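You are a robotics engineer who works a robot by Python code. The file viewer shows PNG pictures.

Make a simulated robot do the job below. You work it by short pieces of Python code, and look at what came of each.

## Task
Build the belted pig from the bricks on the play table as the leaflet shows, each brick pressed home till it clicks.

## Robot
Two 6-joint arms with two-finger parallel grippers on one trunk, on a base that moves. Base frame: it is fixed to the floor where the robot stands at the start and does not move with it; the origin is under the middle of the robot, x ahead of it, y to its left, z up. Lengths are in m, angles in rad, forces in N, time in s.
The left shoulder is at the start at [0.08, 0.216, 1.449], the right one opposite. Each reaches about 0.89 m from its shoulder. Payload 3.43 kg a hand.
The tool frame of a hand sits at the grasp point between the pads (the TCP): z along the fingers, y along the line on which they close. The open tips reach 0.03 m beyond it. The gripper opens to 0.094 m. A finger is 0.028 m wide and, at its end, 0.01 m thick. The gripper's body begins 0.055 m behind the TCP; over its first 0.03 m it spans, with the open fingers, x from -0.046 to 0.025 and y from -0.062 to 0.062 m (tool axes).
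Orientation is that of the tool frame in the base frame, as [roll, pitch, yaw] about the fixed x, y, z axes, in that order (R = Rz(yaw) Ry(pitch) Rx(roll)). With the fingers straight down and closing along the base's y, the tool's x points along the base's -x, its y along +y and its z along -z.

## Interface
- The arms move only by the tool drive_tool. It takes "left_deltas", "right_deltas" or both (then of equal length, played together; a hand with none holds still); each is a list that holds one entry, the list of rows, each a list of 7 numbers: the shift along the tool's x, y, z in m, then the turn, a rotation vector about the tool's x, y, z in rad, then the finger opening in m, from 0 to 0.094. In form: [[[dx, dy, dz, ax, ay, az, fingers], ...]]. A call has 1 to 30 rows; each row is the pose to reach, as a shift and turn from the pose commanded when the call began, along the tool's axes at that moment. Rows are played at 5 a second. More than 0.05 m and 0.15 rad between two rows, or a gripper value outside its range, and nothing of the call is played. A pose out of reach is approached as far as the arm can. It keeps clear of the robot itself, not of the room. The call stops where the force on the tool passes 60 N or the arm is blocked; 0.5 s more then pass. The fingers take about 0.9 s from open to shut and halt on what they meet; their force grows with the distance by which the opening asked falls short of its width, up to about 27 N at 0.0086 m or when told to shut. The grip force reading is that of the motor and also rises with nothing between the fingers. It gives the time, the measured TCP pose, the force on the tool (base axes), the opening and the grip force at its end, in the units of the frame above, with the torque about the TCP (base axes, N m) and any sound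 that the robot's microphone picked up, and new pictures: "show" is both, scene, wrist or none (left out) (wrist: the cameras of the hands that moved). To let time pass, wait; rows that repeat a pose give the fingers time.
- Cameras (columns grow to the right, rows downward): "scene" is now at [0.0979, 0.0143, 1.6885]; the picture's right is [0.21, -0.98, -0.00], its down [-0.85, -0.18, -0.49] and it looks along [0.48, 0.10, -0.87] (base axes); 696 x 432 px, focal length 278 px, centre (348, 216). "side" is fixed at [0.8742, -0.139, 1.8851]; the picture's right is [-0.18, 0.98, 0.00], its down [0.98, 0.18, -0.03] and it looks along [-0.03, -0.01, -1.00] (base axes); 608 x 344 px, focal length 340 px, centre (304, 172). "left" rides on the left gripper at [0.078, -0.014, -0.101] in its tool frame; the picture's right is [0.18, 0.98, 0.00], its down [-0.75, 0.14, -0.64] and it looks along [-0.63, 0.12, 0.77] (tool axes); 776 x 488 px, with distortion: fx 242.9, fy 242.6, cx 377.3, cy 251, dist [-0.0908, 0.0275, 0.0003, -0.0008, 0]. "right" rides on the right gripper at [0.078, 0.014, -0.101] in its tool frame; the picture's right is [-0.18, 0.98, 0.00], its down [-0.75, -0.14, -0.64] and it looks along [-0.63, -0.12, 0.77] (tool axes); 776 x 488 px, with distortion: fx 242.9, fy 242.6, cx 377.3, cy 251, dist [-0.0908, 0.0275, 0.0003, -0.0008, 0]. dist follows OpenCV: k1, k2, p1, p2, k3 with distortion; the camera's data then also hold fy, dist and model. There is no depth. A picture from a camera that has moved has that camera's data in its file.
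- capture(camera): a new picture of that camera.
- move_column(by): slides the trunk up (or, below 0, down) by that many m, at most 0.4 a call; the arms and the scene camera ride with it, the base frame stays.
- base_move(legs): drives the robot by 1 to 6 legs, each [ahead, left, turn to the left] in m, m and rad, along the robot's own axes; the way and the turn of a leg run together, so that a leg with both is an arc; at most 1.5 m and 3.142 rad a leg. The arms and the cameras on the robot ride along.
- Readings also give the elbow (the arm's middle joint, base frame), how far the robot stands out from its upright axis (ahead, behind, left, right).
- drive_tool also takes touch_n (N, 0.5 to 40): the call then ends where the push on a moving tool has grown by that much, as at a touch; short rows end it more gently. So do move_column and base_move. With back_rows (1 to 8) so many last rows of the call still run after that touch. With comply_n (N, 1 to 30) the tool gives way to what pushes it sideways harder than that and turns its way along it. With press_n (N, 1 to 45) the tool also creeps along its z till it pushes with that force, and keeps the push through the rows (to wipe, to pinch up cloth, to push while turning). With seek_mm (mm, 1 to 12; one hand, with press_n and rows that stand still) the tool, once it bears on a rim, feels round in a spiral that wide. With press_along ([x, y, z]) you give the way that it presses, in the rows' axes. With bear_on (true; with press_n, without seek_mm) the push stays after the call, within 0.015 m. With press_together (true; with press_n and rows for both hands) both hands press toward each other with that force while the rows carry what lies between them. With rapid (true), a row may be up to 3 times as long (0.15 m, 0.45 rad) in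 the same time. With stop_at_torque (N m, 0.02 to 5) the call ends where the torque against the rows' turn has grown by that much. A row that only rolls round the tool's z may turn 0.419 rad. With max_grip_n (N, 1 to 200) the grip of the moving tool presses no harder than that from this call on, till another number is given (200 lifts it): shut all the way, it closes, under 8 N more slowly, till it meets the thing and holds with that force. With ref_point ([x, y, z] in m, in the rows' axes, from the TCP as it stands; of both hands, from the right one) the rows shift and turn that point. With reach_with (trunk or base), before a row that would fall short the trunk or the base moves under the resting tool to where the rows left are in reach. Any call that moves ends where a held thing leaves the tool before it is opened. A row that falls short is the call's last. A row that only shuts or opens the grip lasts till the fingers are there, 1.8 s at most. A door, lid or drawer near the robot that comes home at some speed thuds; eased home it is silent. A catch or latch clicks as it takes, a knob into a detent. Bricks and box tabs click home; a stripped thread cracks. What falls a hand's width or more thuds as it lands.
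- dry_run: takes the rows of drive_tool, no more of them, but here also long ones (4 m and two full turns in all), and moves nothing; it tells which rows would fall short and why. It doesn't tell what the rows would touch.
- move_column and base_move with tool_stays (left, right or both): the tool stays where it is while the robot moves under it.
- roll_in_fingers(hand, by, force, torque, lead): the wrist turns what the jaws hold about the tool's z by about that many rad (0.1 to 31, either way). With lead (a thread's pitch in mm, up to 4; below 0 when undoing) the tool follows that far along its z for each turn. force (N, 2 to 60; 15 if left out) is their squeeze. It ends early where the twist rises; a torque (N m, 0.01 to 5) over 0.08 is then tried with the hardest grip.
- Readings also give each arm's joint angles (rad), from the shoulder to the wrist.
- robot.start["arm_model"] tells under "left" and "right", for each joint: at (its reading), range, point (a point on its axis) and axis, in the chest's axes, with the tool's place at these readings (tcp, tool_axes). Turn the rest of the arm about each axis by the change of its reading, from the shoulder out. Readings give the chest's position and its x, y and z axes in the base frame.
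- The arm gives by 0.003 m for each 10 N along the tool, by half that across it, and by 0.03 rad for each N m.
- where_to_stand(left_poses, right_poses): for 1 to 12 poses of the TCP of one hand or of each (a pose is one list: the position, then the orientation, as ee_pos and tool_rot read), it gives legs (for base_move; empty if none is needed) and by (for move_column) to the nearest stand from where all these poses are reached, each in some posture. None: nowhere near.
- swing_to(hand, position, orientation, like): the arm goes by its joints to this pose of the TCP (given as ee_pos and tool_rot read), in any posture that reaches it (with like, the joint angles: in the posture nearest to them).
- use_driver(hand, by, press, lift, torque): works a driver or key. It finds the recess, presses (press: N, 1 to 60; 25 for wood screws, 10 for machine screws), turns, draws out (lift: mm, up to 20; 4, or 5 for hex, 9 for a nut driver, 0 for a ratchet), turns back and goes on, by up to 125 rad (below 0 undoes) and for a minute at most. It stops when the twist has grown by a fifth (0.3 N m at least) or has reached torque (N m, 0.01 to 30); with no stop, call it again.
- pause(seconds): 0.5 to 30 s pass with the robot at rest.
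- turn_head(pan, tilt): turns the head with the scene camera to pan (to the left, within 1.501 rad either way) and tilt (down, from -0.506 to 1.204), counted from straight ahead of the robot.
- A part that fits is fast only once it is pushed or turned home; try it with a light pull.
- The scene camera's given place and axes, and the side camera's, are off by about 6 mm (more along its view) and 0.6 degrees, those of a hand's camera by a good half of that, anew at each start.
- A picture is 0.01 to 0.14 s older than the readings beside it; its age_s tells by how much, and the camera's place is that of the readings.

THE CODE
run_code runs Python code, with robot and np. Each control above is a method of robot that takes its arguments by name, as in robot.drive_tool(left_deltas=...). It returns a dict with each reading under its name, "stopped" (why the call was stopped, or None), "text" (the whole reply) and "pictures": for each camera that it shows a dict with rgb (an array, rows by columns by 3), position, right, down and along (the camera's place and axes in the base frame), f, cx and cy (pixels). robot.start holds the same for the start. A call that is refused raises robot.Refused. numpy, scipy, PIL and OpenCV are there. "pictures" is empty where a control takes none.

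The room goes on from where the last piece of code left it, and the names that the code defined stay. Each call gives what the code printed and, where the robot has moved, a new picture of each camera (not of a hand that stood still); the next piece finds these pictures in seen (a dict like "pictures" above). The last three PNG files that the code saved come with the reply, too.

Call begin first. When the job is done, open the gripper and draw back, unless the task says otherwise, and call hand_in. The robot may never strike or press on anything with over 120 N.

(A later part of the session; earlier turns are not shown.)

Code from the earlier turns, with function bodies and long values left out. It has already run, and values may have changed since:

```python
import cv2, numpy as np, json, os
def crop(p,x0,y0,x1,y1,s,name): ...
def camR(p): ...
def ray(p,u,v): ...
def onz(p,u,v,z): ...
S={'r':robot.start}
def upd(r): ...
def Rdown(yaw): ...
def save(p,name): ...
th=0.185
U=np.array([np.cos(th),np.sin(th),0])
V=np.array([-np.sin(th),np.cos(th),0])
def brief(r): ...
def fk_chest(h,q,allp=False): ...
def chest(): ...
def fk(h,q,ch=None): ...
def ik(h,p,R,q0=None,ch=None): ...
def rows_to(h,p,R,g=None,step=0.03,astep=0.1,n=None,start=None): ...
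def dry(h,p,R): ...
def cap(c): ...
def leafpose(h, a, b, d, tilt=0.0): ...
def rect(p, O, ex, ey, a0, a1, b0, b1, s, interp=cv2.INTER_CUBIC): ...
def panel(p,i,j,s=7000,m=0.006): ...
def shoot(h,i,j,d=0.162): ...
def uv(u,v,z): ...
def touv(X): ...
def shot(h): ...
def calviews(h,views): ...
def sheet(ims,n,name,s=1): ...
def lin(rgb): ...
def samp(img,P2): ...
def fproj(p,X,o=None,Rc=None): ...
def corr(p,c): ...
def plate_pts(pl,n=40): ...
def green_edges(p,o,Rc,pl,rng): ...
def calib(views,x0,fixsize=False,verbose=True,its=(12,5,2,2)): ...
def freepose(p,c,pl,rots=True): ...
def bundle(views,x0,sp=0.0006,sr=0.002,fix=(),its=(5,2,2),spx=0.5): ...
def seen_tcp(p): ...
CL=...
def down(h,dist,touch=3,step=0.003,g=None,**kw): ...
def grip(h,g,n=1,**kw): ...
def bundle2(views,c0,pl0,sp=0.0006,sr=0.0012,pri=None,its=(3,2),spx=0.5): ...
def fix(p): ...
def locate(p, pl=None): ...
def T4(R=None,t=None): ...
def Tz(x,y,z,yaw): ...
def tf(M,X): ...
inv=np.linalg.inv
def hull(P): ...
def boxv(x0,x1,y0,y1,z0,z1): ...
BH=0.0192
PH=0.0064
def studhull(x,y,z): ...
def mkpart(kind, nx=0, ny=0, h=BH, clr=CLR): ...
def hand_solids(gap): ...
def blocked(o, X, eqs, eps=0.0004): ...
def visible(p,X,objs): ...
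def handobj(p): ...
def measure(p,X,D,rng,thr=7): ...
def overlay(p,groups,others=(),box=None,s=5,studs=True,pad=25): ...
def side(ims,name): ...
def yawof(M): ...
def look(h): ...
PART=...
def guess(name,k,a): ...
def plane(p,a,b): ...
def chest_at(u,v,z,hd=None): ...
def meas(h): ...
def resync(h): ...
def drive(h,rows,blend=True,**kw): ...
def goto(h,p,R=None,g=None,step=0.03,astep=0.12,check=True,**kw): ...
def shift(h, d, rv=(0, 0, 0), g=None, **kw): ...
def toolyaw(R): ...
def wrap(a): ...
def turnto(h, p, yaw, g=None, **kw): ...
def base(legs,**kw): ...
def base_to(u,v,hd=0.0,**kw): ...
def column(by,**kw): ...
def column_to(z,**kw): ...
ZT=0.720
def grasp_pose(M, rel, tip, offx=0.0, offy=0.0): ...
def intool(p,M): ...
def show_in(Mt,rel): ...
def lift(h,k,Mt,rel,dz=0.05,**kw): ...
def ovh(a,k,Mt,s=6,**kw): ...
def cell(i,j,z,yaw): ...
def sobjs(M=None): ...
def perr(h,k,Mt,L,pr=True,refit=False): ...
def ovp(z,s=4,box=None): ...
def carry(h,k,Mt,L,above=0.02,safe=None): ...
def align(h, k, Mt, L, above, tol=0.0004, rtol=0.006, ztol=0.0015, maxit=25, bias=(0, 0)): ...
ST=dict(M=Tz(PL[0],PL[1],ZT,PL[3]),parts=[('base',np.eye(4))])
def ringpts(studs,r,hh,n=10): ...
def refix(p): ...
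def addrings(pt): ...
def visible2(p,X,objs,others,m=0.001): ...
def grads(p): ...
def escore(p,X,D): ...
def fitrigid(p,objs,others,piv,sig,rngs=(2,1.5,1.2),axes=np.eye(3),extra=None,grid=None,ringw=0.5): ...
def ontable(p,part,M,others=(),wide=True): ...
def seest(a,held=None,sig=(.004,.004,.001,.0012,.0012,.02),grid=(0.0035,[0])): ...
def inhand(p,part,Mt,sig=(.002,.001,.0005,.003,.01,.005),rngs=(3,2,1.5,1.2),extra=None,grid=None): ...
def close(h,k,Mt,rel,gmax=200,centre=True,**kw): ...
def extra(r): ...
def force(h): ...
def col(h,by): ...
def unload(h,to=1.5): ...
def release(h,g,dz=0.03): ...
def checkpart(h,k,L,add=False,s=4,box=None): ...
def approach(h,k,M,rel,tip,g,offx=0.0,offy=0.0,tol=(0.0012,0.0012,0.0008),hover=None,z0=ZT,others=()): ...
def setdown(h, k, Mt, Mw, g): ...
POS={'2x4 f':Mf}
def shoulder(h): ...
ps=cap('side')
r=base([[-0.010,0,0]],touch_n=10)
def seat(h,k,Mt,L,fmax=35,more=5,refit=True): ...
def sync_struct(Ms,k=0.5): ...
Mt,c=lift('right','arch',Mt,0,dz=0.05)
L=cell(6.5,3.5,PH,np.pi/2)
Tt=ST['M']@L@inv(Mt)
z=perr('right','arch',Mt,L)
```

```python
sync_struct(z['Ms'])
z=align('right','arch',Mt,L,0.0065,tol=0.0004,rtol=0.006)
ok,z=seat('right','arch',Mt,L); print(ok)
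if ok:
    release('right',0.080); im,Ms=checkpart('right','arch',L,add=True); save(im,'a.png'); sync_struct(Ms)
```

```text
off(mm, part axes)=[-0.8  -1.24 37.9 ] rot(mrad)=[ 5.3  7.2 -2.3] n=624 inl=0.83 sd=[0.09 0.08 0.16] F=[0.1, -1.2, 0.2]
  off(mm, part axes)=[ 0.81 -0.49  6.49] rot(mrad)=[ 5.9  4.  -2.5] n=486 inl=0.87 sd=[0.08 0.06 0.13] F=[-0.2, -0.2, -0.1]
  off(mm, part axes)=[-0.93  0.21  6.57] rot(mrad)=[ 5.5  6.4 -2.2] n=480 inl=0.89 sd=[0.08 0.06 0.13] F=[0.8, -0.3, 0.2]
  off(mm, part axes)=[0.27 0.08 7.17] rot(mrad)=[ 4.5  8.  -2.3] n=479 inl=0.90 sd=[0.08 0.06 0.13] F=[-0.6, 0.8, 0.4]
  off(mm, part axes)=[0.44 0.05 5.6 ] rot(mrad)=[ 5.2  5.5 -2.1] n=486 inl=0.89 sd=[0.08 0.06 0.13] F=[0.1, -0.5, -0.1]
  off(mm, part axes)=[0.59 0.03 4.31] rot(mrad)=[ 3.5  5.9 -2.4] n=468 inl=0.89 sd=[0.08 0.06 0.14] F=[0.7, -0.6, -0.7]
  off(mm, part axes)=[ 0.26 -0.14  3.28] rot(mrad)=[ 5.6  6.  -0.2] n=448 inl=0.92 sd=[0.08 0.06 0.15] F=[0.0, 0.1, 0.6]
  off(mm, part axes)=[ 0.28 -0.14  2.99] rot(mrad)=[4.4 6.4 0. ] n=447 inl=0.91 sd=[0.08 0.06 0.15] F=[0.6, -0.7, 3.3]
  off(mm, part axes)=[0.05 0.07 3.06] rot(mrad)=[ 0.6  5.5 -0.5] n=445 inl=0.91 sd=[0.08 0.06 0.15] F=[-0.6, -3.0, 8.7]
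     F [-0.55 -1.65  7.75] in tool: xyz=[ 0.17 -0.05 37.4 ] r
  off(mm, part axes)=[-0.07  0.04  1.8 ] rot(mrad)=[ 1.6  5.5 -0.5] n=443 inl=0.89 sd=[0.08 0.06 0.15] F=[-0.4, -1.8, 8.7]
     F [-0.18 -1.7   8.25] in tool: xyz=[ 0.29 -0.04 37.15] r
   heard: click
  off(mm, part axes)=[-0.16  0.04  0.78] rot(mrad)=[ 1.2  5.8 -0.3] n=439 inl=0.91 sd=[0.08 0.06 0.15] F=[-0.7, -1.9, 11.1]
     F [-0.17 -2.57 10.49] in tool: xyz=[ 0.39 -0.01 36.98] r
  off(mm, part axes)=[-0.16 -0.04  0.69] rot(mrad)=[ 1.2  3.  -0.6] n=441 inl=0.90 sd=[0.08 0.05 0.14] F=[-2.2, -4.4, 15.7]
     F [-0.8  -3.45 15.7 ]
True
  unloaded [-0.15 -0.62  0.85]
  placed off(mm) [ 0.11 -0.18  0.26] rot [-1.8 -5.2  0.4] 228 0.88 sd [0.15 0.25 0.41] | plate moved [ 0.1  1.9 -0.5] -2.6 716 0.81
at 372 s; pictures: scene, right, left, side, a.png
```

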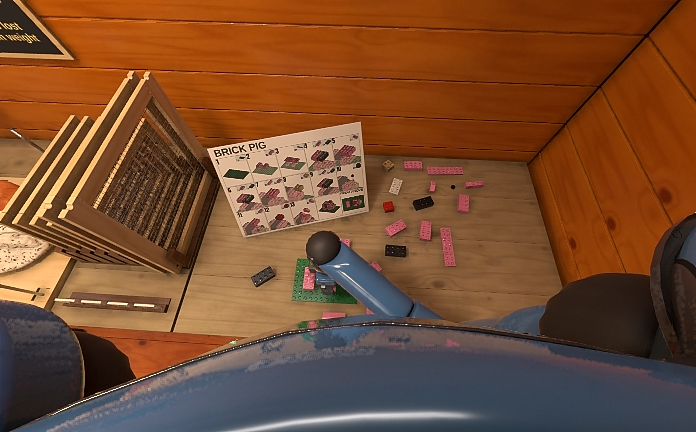

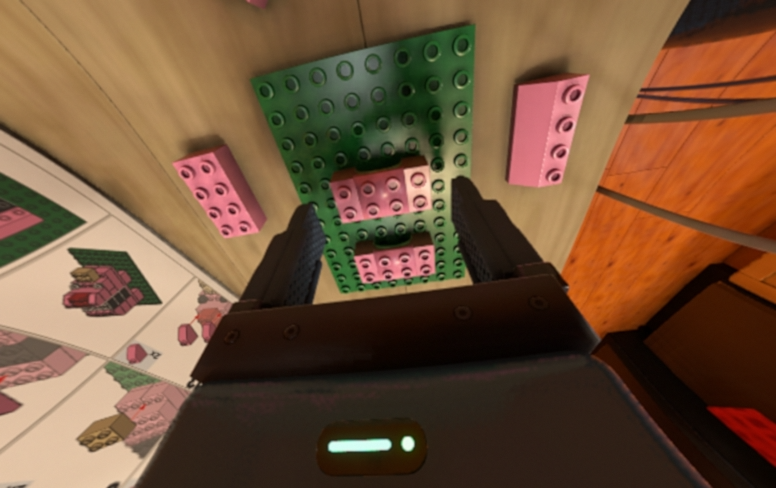

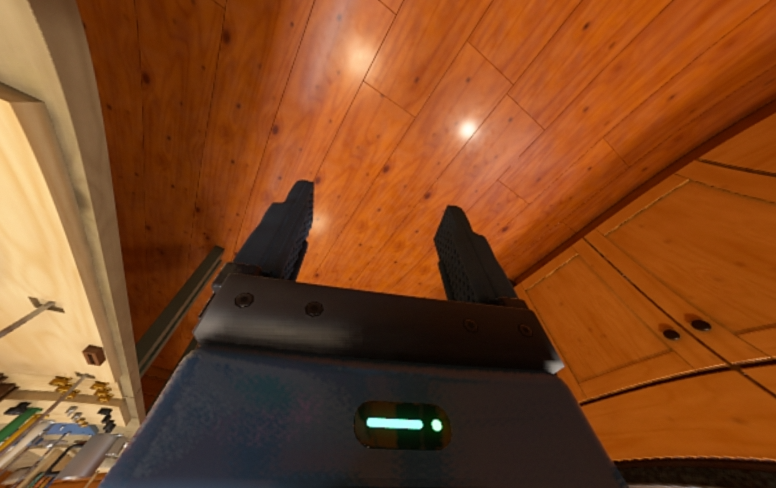

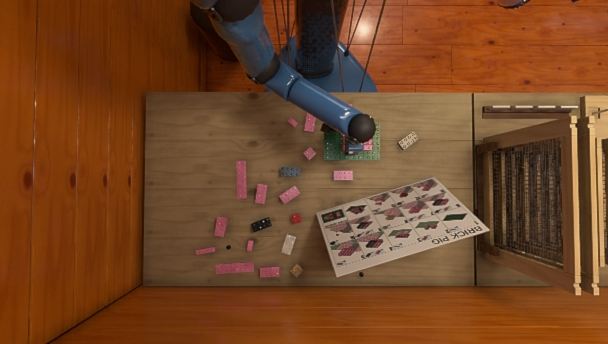

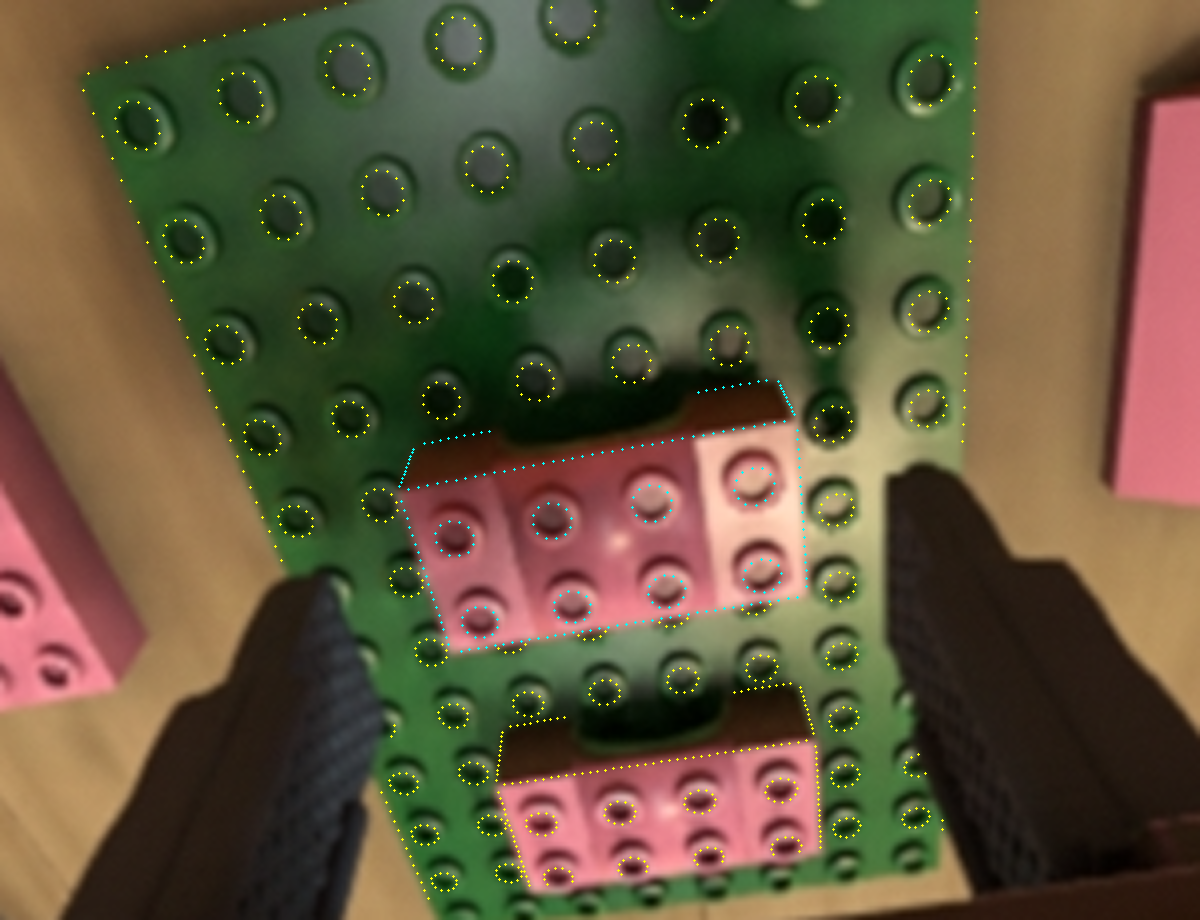

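```python
def seat(h,k,Mt,L,fmax=35,more=5,refit=True,top=0.0041):
    clicks=0
    for n in range(12):
        F,hd=col(h,-0.0012); z=perr(h,k,Mt,L); clicks+=bool(hd)
        if F[2]>2.5 or z['e'][2]<0.003: break
    if z['e'][2]>top: print('  SITS ON TOP',F); return False,z
    for n in range(16):
        F,hd=col(h,-0.002); z=perr(h,k,Mt,L,refit=refit); clicks+=bool(hd); print('     F',F,show_in(z['Mt'],0)[:34])
        if clicks or F[2]>fmax: break
    if clicks and more:
        F,hd=col(h,-more*0.0004); z=perr(h,k,Mt,L,refit=refit); print('     F',F)
    return clicks>0,z
shift('right',[0,0,0.015])
M0=T4(None,uv(0.8196,-0.5044,ZT))@Tz(0,0,0,th+1.602-np.pi); rel=np.pi/2
M,Mt,a=approach('right','p28',M0,rel,0.0011,0.046,offx=0.016,tol=(0.0012,0.0012,0.0005))
Mt,b=close('right','p28',Mt,rel)
Mt,c=lift('right','p28',Mt,rel,dz=0.06)
L=cell(5.5,4.5,PH+BH,0)
carry('right','p28',Mt,L,above=0.02)
z=perr('right','p28',Mt,L); side([ovh(c,'p28',Mt,s=4),ovp(z,box=(230,20,530,290))],'a.png')
```

```text
hover fit [ 0.8192 -0.5057  0.7195] -1.541 276 0.94
   in tool: xyz=[16.54  1.08 33.47] rot(mrad)=[-4.3 -0.9 -3.2] 270 0.95
   in tool: xyz=[16.63  0.57 31.53] rot(mrad)=[-5.6 -0.5 -2.8] 270 0.97
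 gap 0.0308 grip 27.6 F [-1.1, 0.9, 0.5] in tool: xyz=[16.75 -0.13 31.43] rot(mrad)=[ 0.2 -0.9 -0.8] 233 0.93
 lifted gap 0.0308 in tool: xyz=[16.74 -0.09 31.42] rot(mrad)=[ 0.3 -1.2 -1.4] 235 0.94 [0.06 0.08 0.21 1.99 1.87 1.79]
  off(mm, part axes)=[ 0.83 -0.03 20.31] rot(mrad)=[2.3 0.5 2.8] n=514 inl=0.91 sd=[0.1  0.09 0.17] F=[-0.5, 0.1, -0.1]
at 386 s; pictures: scene, right, side, a.png
```

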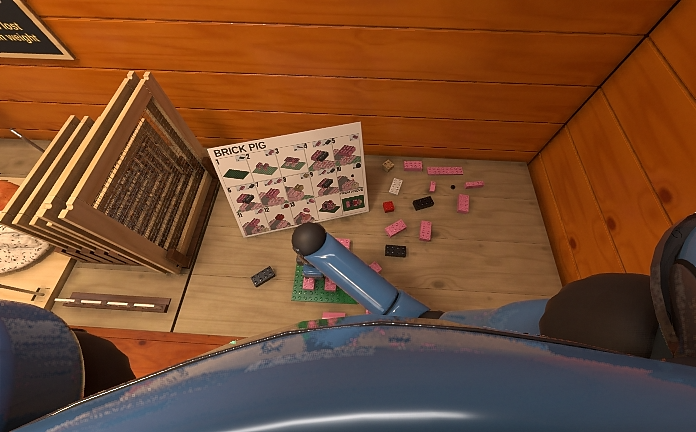

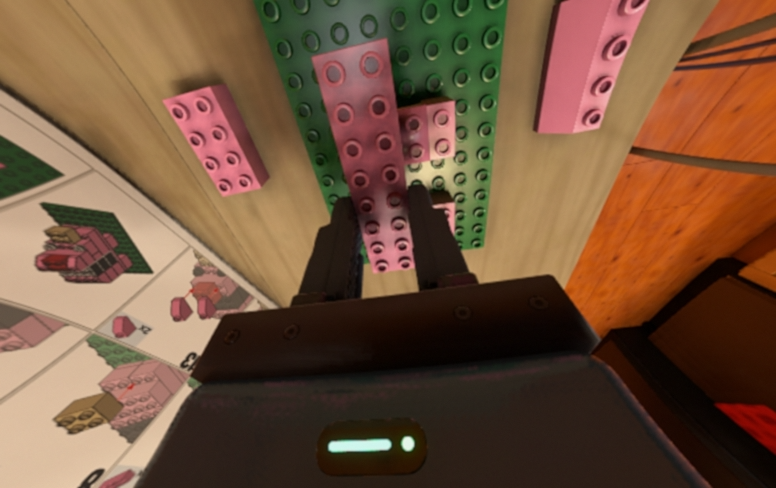

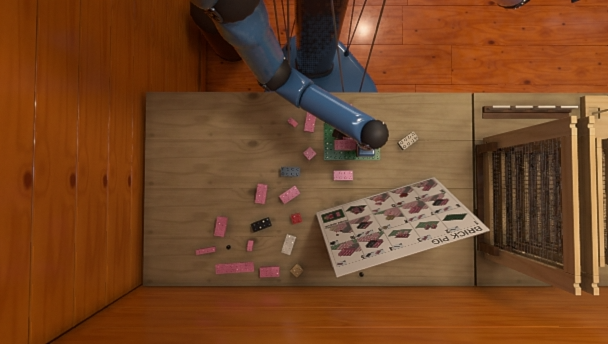

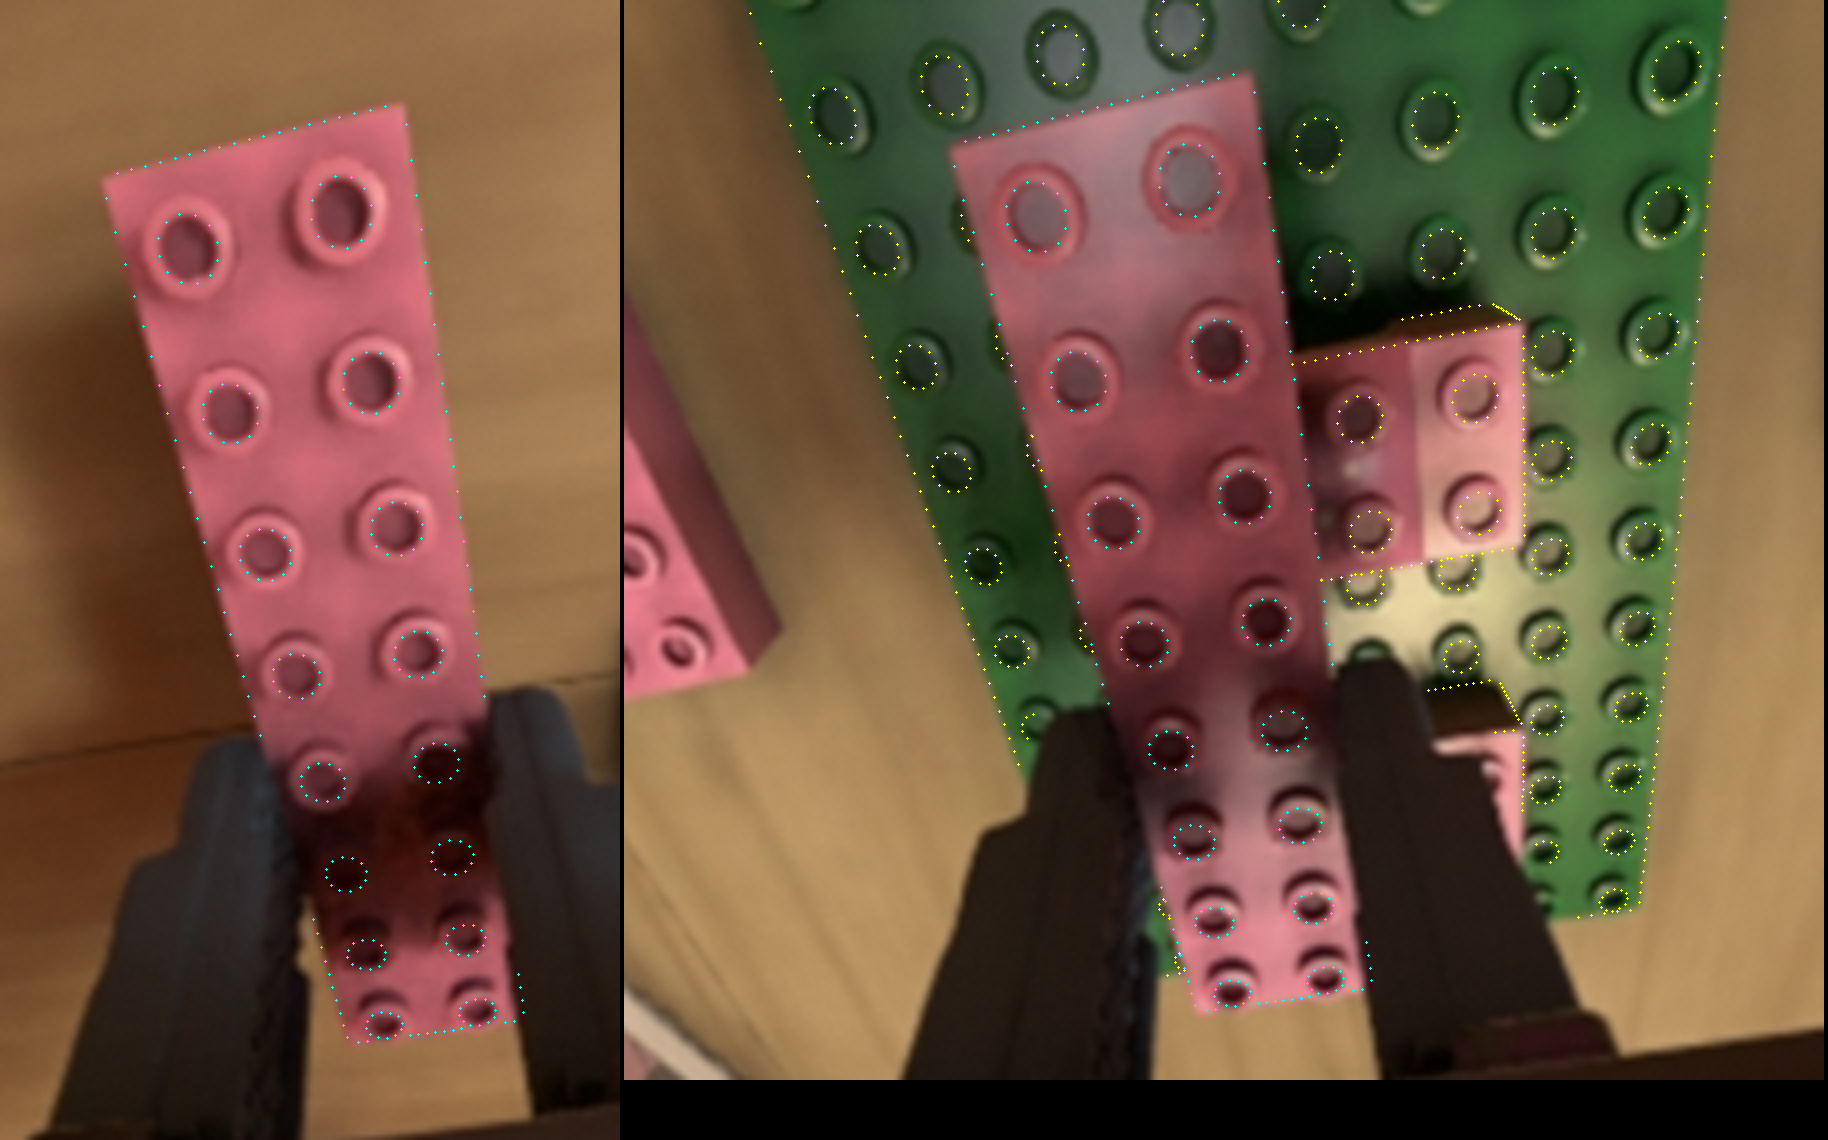

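```python
sync_struct(z['Ms'])
z=align('right','p28',Mt,L,0.0065,tol=0.0004,rtol=0.005)
ok,z=seat('right','p28',Mt,L,fmax=30); print(ok)
if ok:
    release('right',0.046); im,Ms=checkpart('right','p28',L,add=True,box=(230,20,530,290)); save(im,'a.png'); sync_struct(Ms)
```

```text
off(mm, part axes)=[ 0.83 -0.03 20.3 ] rot(mrad)=[2.3 0.4 2.8] n=508 inl=0.92 sd=[0.1  0.09 0.17] F=[-0.5, 0.1, -0.1]
  off(mm, part axes)=[ 0.02 -0.53  6.03] rot(mrad)=[0.2 1.8 3.2] n=521 inl=0.91 sd=[0.08 0.08 0.15] F=[0.3, 0.0, 0.2]
  off(mm, part axes)=[0.1  0.04 7.17] rot(mrad)=[1.3 1.9 3. ] n=518 inl=0.92 sd=[0.08 0.08 0.15] F=[-0.1, -0.8, -0.6]
  off(mm, part axes)=[0.02 0.2  5.97] rot(mrad)=[1. 0. 3.] n=518 inl=0.91 sd=[0.08 0.08 0.15] F=[0.8, -0.6, 0.6]
  off(mm, part axes)=[ 0.24 -0.62  4.69] rot(mrad)=[2.2 1.7 2.8] n=527 inl=0.90 sd=[0.08 0.08 0.14] F=[-0.1, -0.1, 0.1]
  off(mm, part axes)=[ 0.02 -0.08  3.59] rot(mrad)=[ 1.4  1.9 -1. ] n=536 inl=0.91 sd=[0.08 0.08 0.14] F=[1.1, 0.2, -0.3]
  off(mm, part axes)=[ 0.01 -0.08  3.44] rot(mrad)=[ 0.9  1.6 -0.9] n=534 inl=0.89 sd=[0.08 0.08 0.14] F=[-0.6, -1.3, 2.8]
  off(mm, part axes)=[0.1  0.02 3.3 ] rot(mrad)=[ 0.8  0.6 -2.9] n=521 inl=0.91 sd=[0.08 0.08 0.14] F=[-0.6, -1.4, 7.6]
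     F [-0.25 -2.08  7.55] in tool: xyz=[16.65 -0.16 31.32] r
  off(mm, part axes)=[0.06 0.05 3.13] rot(mrad)=[ 0.1 -3.  -2.9] n=511 inl=0.92 sd=[0.08 0.08 0.15] F=[0.1, -3.1, 13.0]
     F [-0.15 -3.48 13.31] in tool: xyz=[16.65 -0.16 31.32] r
  off(mm, part axes)=[0.07 0.06 2.99] rot(mrad)=[-0.7 -4.2 -2.9] n=509 inl=0.92 sd=[0.08 0.08 0.15] F=[-0.6, -3.9, 18.1]
     F [-0.42 -3.78 18.32] in tool: xyz=[16.65 -0.15 31.31] r
  off(mm, part axes)=[0.13 0.04 1.45] rot(mrad)=[ 0.2 -3.3 -2.7] n=507 inl=0.92 sd=[0.08 0.08 0.14] F=[-0.6, -3.4, 17.1]
     F [-0.42 -3.95 17.91] in tool: xyz=[16.64 -0.15 31.3 ] r
   heard: click
  off(mm, part axes)=[0.16 0.06 0.06] rot(mrad)=[ 1.2 -3.  -2.8] n=505 inl=0.90 sd=[0.08 0.08 0.14] F=[-1.2, -3.9, 19.5]
     F [-0.64 -4.55 19.57] in tool: xyz=[16.64 -0.16 31.29] r
  off(mm, part axes)=[0.16 0.06 0.04] rot(mrad)=[ 1.5 -4.7 -2.7] n=501 inl=0.91 sd=[0.08 0.08 0.15] F=[2.4, -5.0, 22.2]
     F [ 2.13 -4.33 21.99]
True
  unloaded [0.08 0.07 0.8 ]
  placed off(mm) [0.1  0.02 0.33] rot [ 3.3 -2.7 -3.4] 276 0.95 sd [0.09 0.09 0.32] | plate moved [-0.3  0.6  0.8] 3.8 732 0.8
at 406 s; pictures: scene, right, left, side, a.png
```

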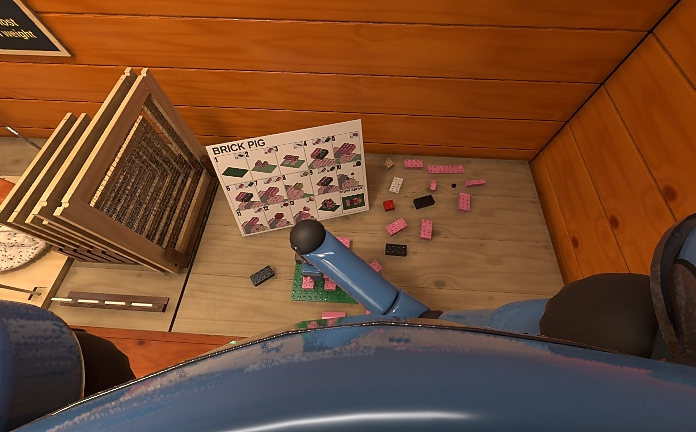

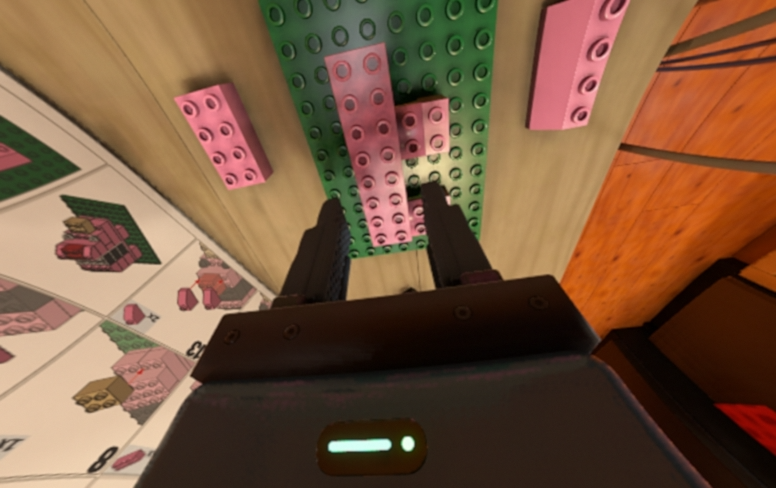

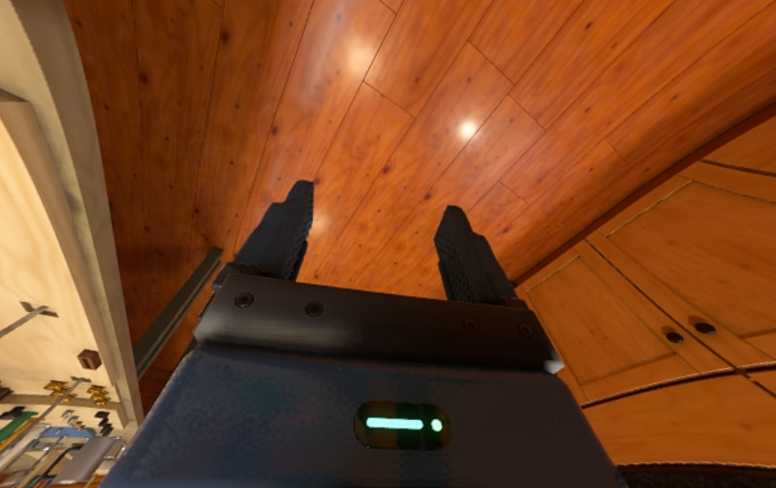

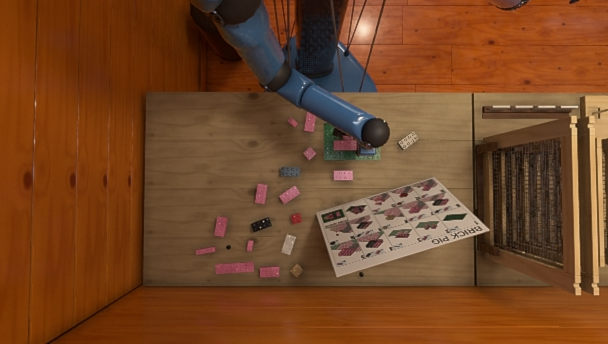

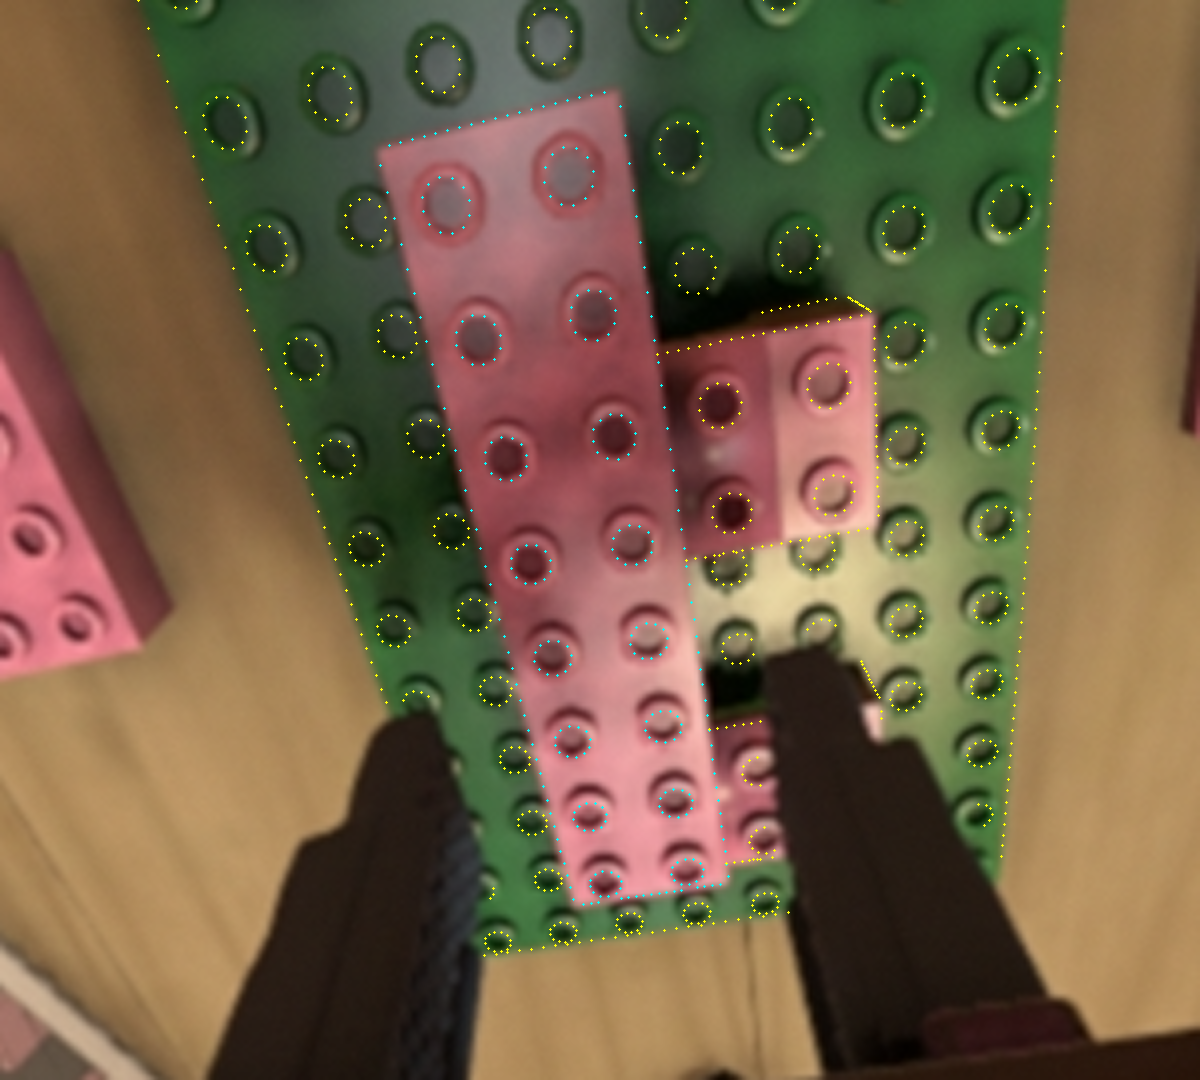

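```python
shift('right',[0,0,0.02])
turnto('right',uv(0.9,-0.45,0.82),th,g=0.094)
column_to(1.36)
goto('right',uv(1.05,-0.5,0.92),Rdown(th))
column_to(1.25)
SV=[]
for u,v,ya in ((1.05,-0.6,0),(1.06,-0.5,0),(1.06,-0.38,0),(1.05,-0.38,0.8),(1.08,-0.38,1.3)):
    turnto('right',uv(u,v,0.81),th+ya); SV.append(look('right'))
sheet([p['rgb'] for p in SV[1:]],2,'a.png')
save(np.hstack([rect(SV[k],uv(0,0,ZT),-V,U,a0,a1,0.93,1.25,2500) for k,a0,a1 in ((0,0.45,0.75),(2,0.2,0.5))]),'b.png')
```

```text
chest 1.3607 None
chest 1.2507 None
at 422 s; pictures: scene, right, left, side, a.png, b.png
```

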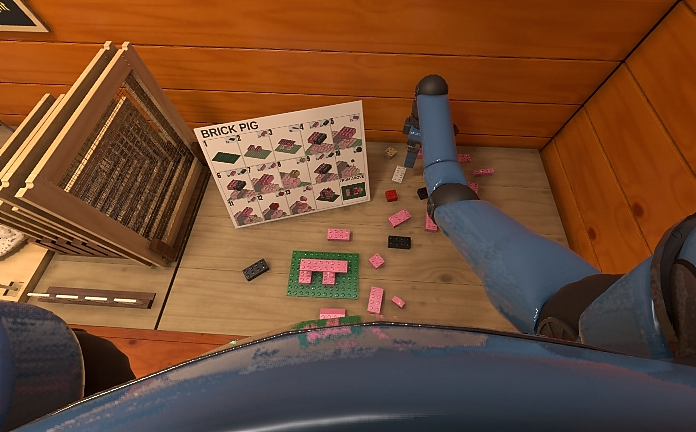

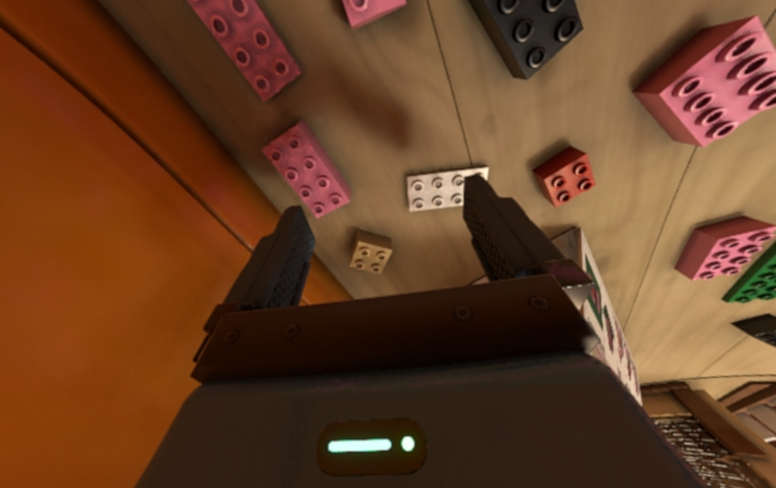

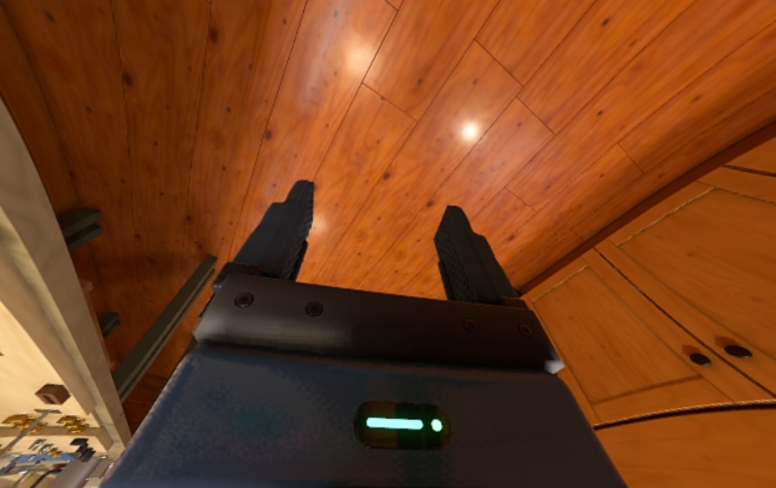

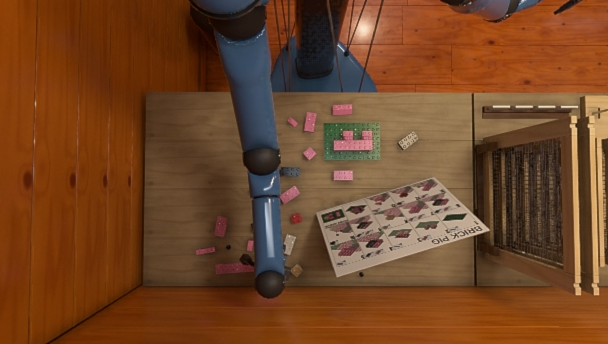

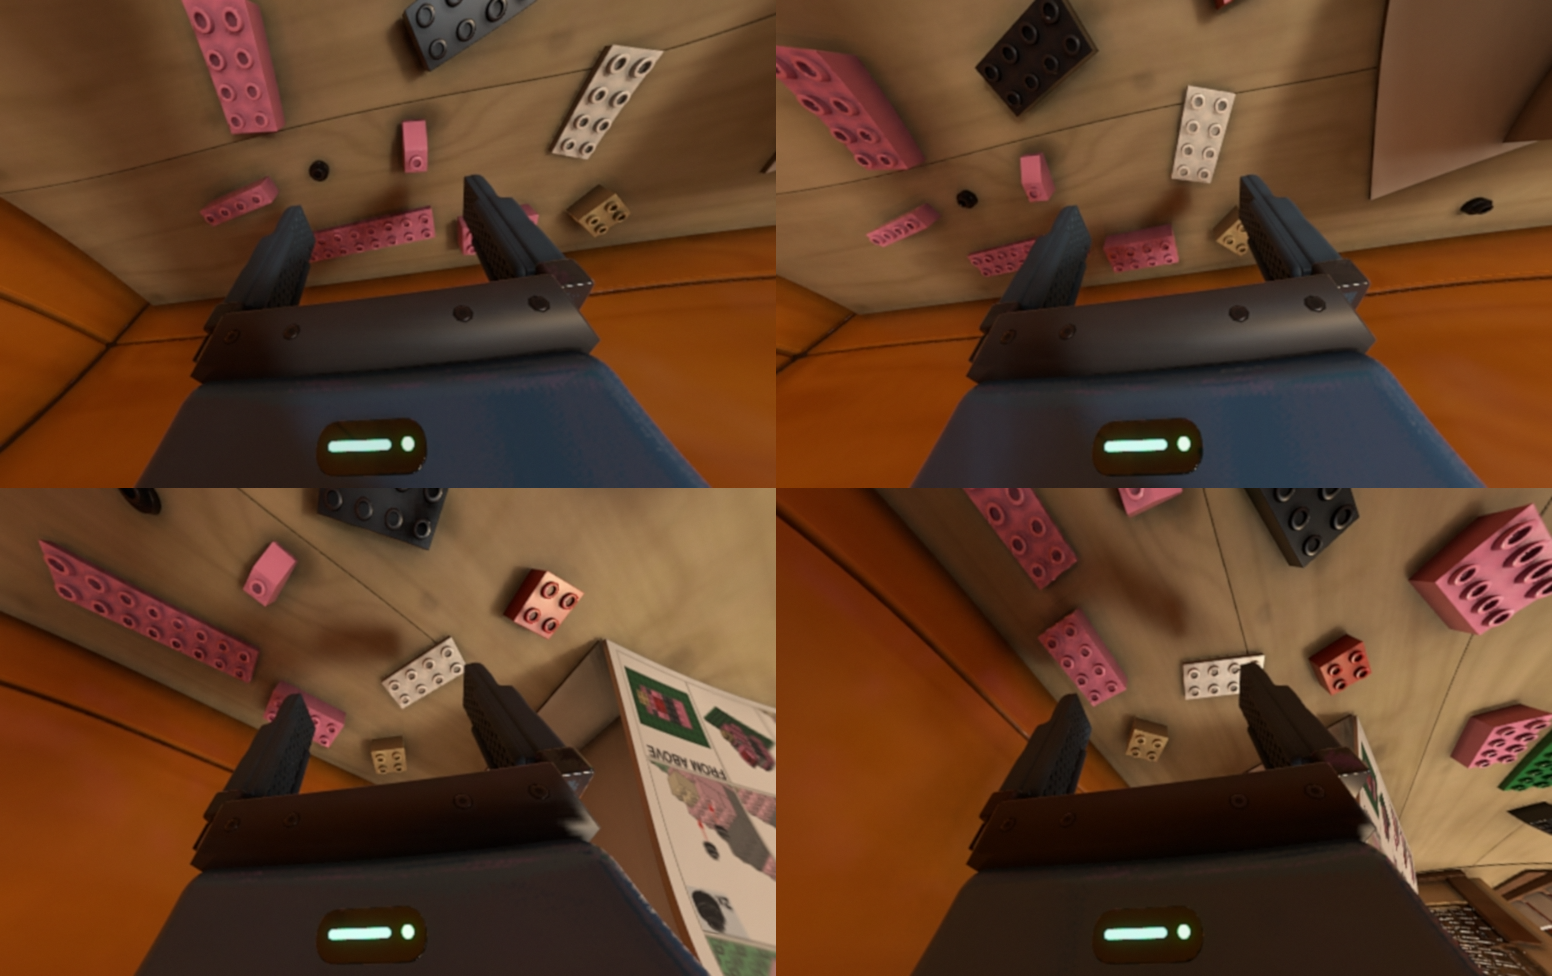

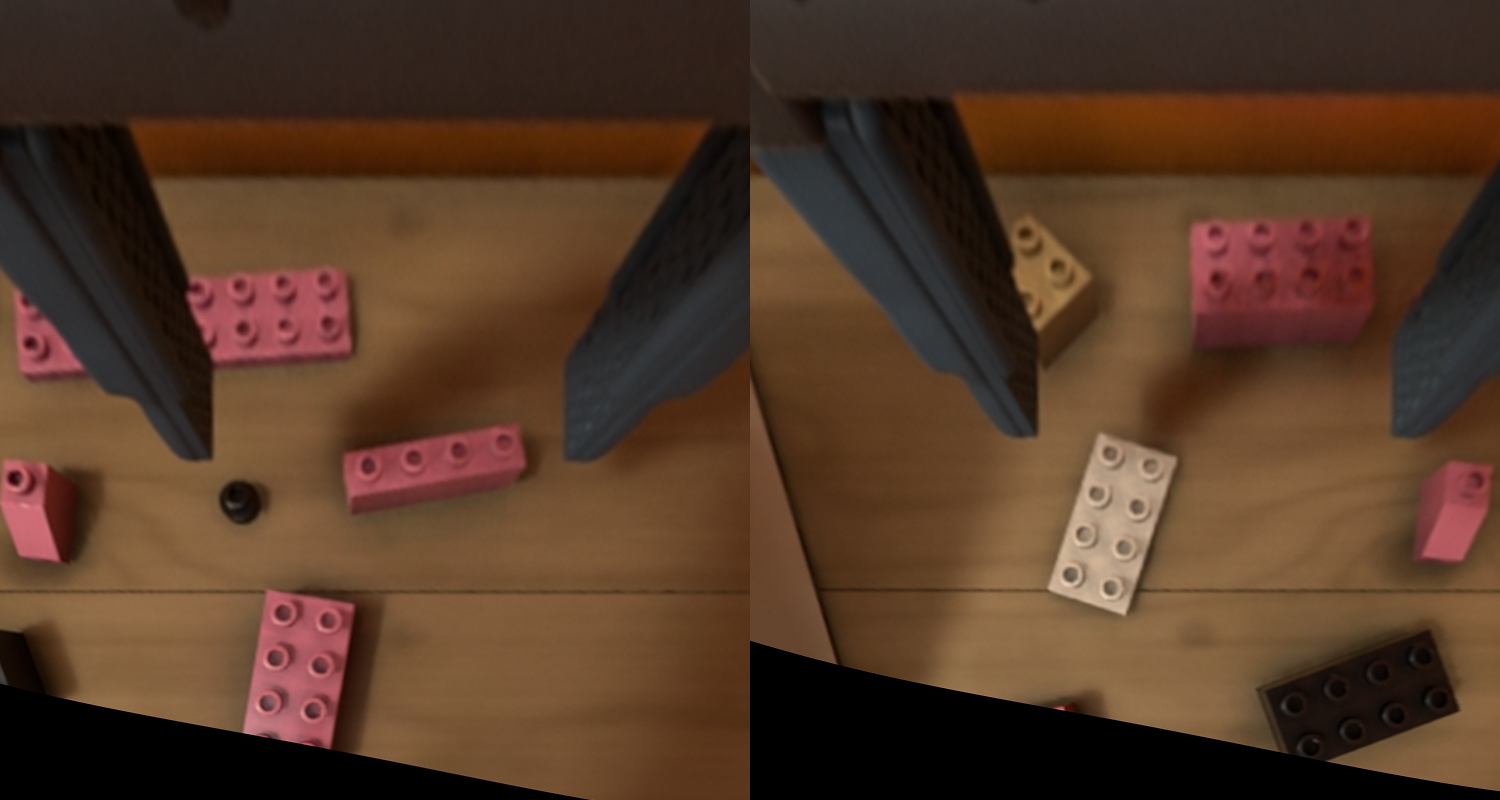

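```python
best=[]
vv=np.linspace(-0.8,-0.1,120)
for u in np.arange(1.175,1.23,0.001):
    for z_ in np.arange(0.725,0.80,0.0005):
        X=np.array([uv(u,v,z_) for v in vv[::3]]) if False else u*U+vv[:,None]*V+[0,0,z_]
        sc=0
        for p in SV[1:]:
            if 'dk' not in p:
                g=p['rgb'][...,0].astype('f4'); p['dk']=np.clip(cv2.medianBlur(p['rgb'][...,0].copy(),9).astype('f4')-g,0,40)*((p['rgb'][...,0]>1.7*p['rgb'][...,1])&(p['rgb'][...,2]<0.3*p['rgb'][...,0]))
            a_=fproj(p,X).astype('f4'); ok=((X-p['position'])@camR(p))[:,2]>0.02
            sc+=(cv2.remap(p['dk'],a_[None,:,0],a_[None,:,1],cv2.INTER_LINEAR)[0]*ok).sum()
        best.append((sc,u,z_))
best.sort(reverse=True); print(np.array(best[:4]))
p=SV[2]
print('wing tip',touv(onz(p,596,199,ZT)),'wing root',touv(onz(p,607,20,ZT)),'eye b',touv(onz(p,701,206,ZT+0.005)),'leaf BR',touv(onz(SV[3],605,151,ZT)),touv(onz(SV[1],761,174,ZT)))
for nm,k,an,p in (('long b','p28',0.04,SV[1]),('2x4 e','b24',0.03,SV[2]),('tan','b22',0.8,SV[3]),('1x4 b','b14',0.17,SV[0]),('1x2 b','s21',np.pi-0.1,SV[1]),('eye a','eye',0,SV[1]),('red','b22',0.2,SV[3]),('blk b','b24',0.38,SV[4])):
    M,i=ontable(p,PART[k],guess(nm,k,an)); POS[nm]=Tz(M[0,3],M[1,3],ZT,yawof(M)); print(nm,touv(M[:3,3]),round(yawof(M)-th,3),i['n'],round(i['inl'],2))
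crop(SV[2],560,0,776,260,4,'a.png')
```

```text
[[3362.3457    1.182     0.7755]
 [3354.2441    1.181     0.776 ]
 [3346.8047    1.184     0.774 ]
 [3341.2852    1.183     0.7745]]
wing tip [ 1.1176 -0.1926  0.72  ] wing root [ 0.9921 -0.2338  0.72  ] eye b [ 1.1395 -0.0992  0.725 ] leaf BR [ 0.9297 -0.2451  0.72  ] [ 1.1166 -0.192   0.72  ]
long b [ 1.1148 -0.5256  0.7202] 0.066 244 0.78
2x4 e [ 1.1279 -0.4084  0.7202] 0.044 267 0.76
tan [ 1.1238 -0.3155  0.72  ] 0.792 114 0.89
1x4 b [ 1.0569 -0.6201  0.72  ] 0.173 211 0.95
1x2 b [ 1.0392 -0.4722  0.7198] -3.248 108 0.83
eye a [ 1.046  -0.5474  0.72  ] -0.113 38 0.97
red [ 0.9505 -0.3162  0.7195] 0.261 154 0.99
blk b [ 0.9704 -0.4369  0.7197] 0.357 118 0.96
at 422 s; pictures: a.png
```

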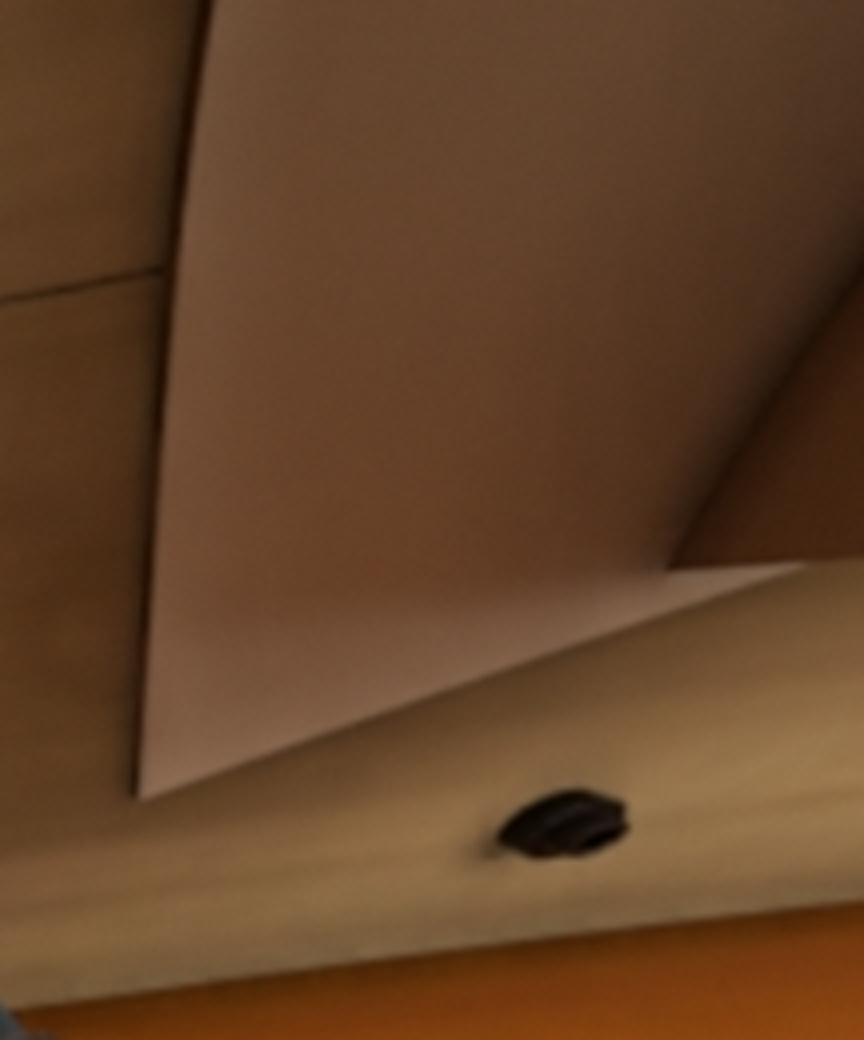

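```python
p=SV[2]; Ti=inv(p['Tt'])
for xx in (0.02,0.025,0.03):
    o=[]
    for u_,v_ in ((193,378),(598,345),(222,313),(555,277),(200,385),(590,352),(135,487),(709,487)):
        a_,r_=ray(p,u_,v_); a_=tf(Ti,a_); r_=Ti[:3,:3]@r_; o.append(np.round((a_+r_*(xx-a_[0])/r_[0])[1:]*1000).tolist())
    print(xx,o)
print('strut foot',touv(onz(p,727,142,ZT+0.004)),'base rear edge',touv(onz(p,762,141,ZT+0.004)),touv(onz(p,596,199,ZT+0.004)))
# pictures of the right hand taken by the left camera, and the other way round
a_=CL[-1]; crop(CL[12],0,0,776,488,1,'a.png')
ps=cap('scene'); crop(ps,370,60,490,200,7,'b.png')
```

```text
0.02 [[-50.0, -74.0], [49.0, -75.0], [-52.0, -53.0], [50.0, -55.0], [-46.0, -76.0], [46.0, -76.0], [-49.0, -95.0], [48.0, -95.0]]
0.025 [[-44.0, -76.0], [45.0, -77.0], [-46.0, -57.0], [47.0, -59.0], [-41.0, -78.0], [43.0, -78.0], [-43.0, -95.0], [45.0, -95.0]]
0.03 [[-39.0, -79.0], [42.0, -79.0], [-41.0, -61.0], [43.0, -63.0], [-36.0, -80.0], [40.0, -80.0], [-38.0, -95.0], [41.0, -95.0]]
strut foot [ 1.0817 -0.1212  0.724 ] base rear edge [ 1.0866 -0.1009  0.724 ] [ 1.1147 -0.1963  0.724 ]
at 422 s; pictures: a.png, b.png
```

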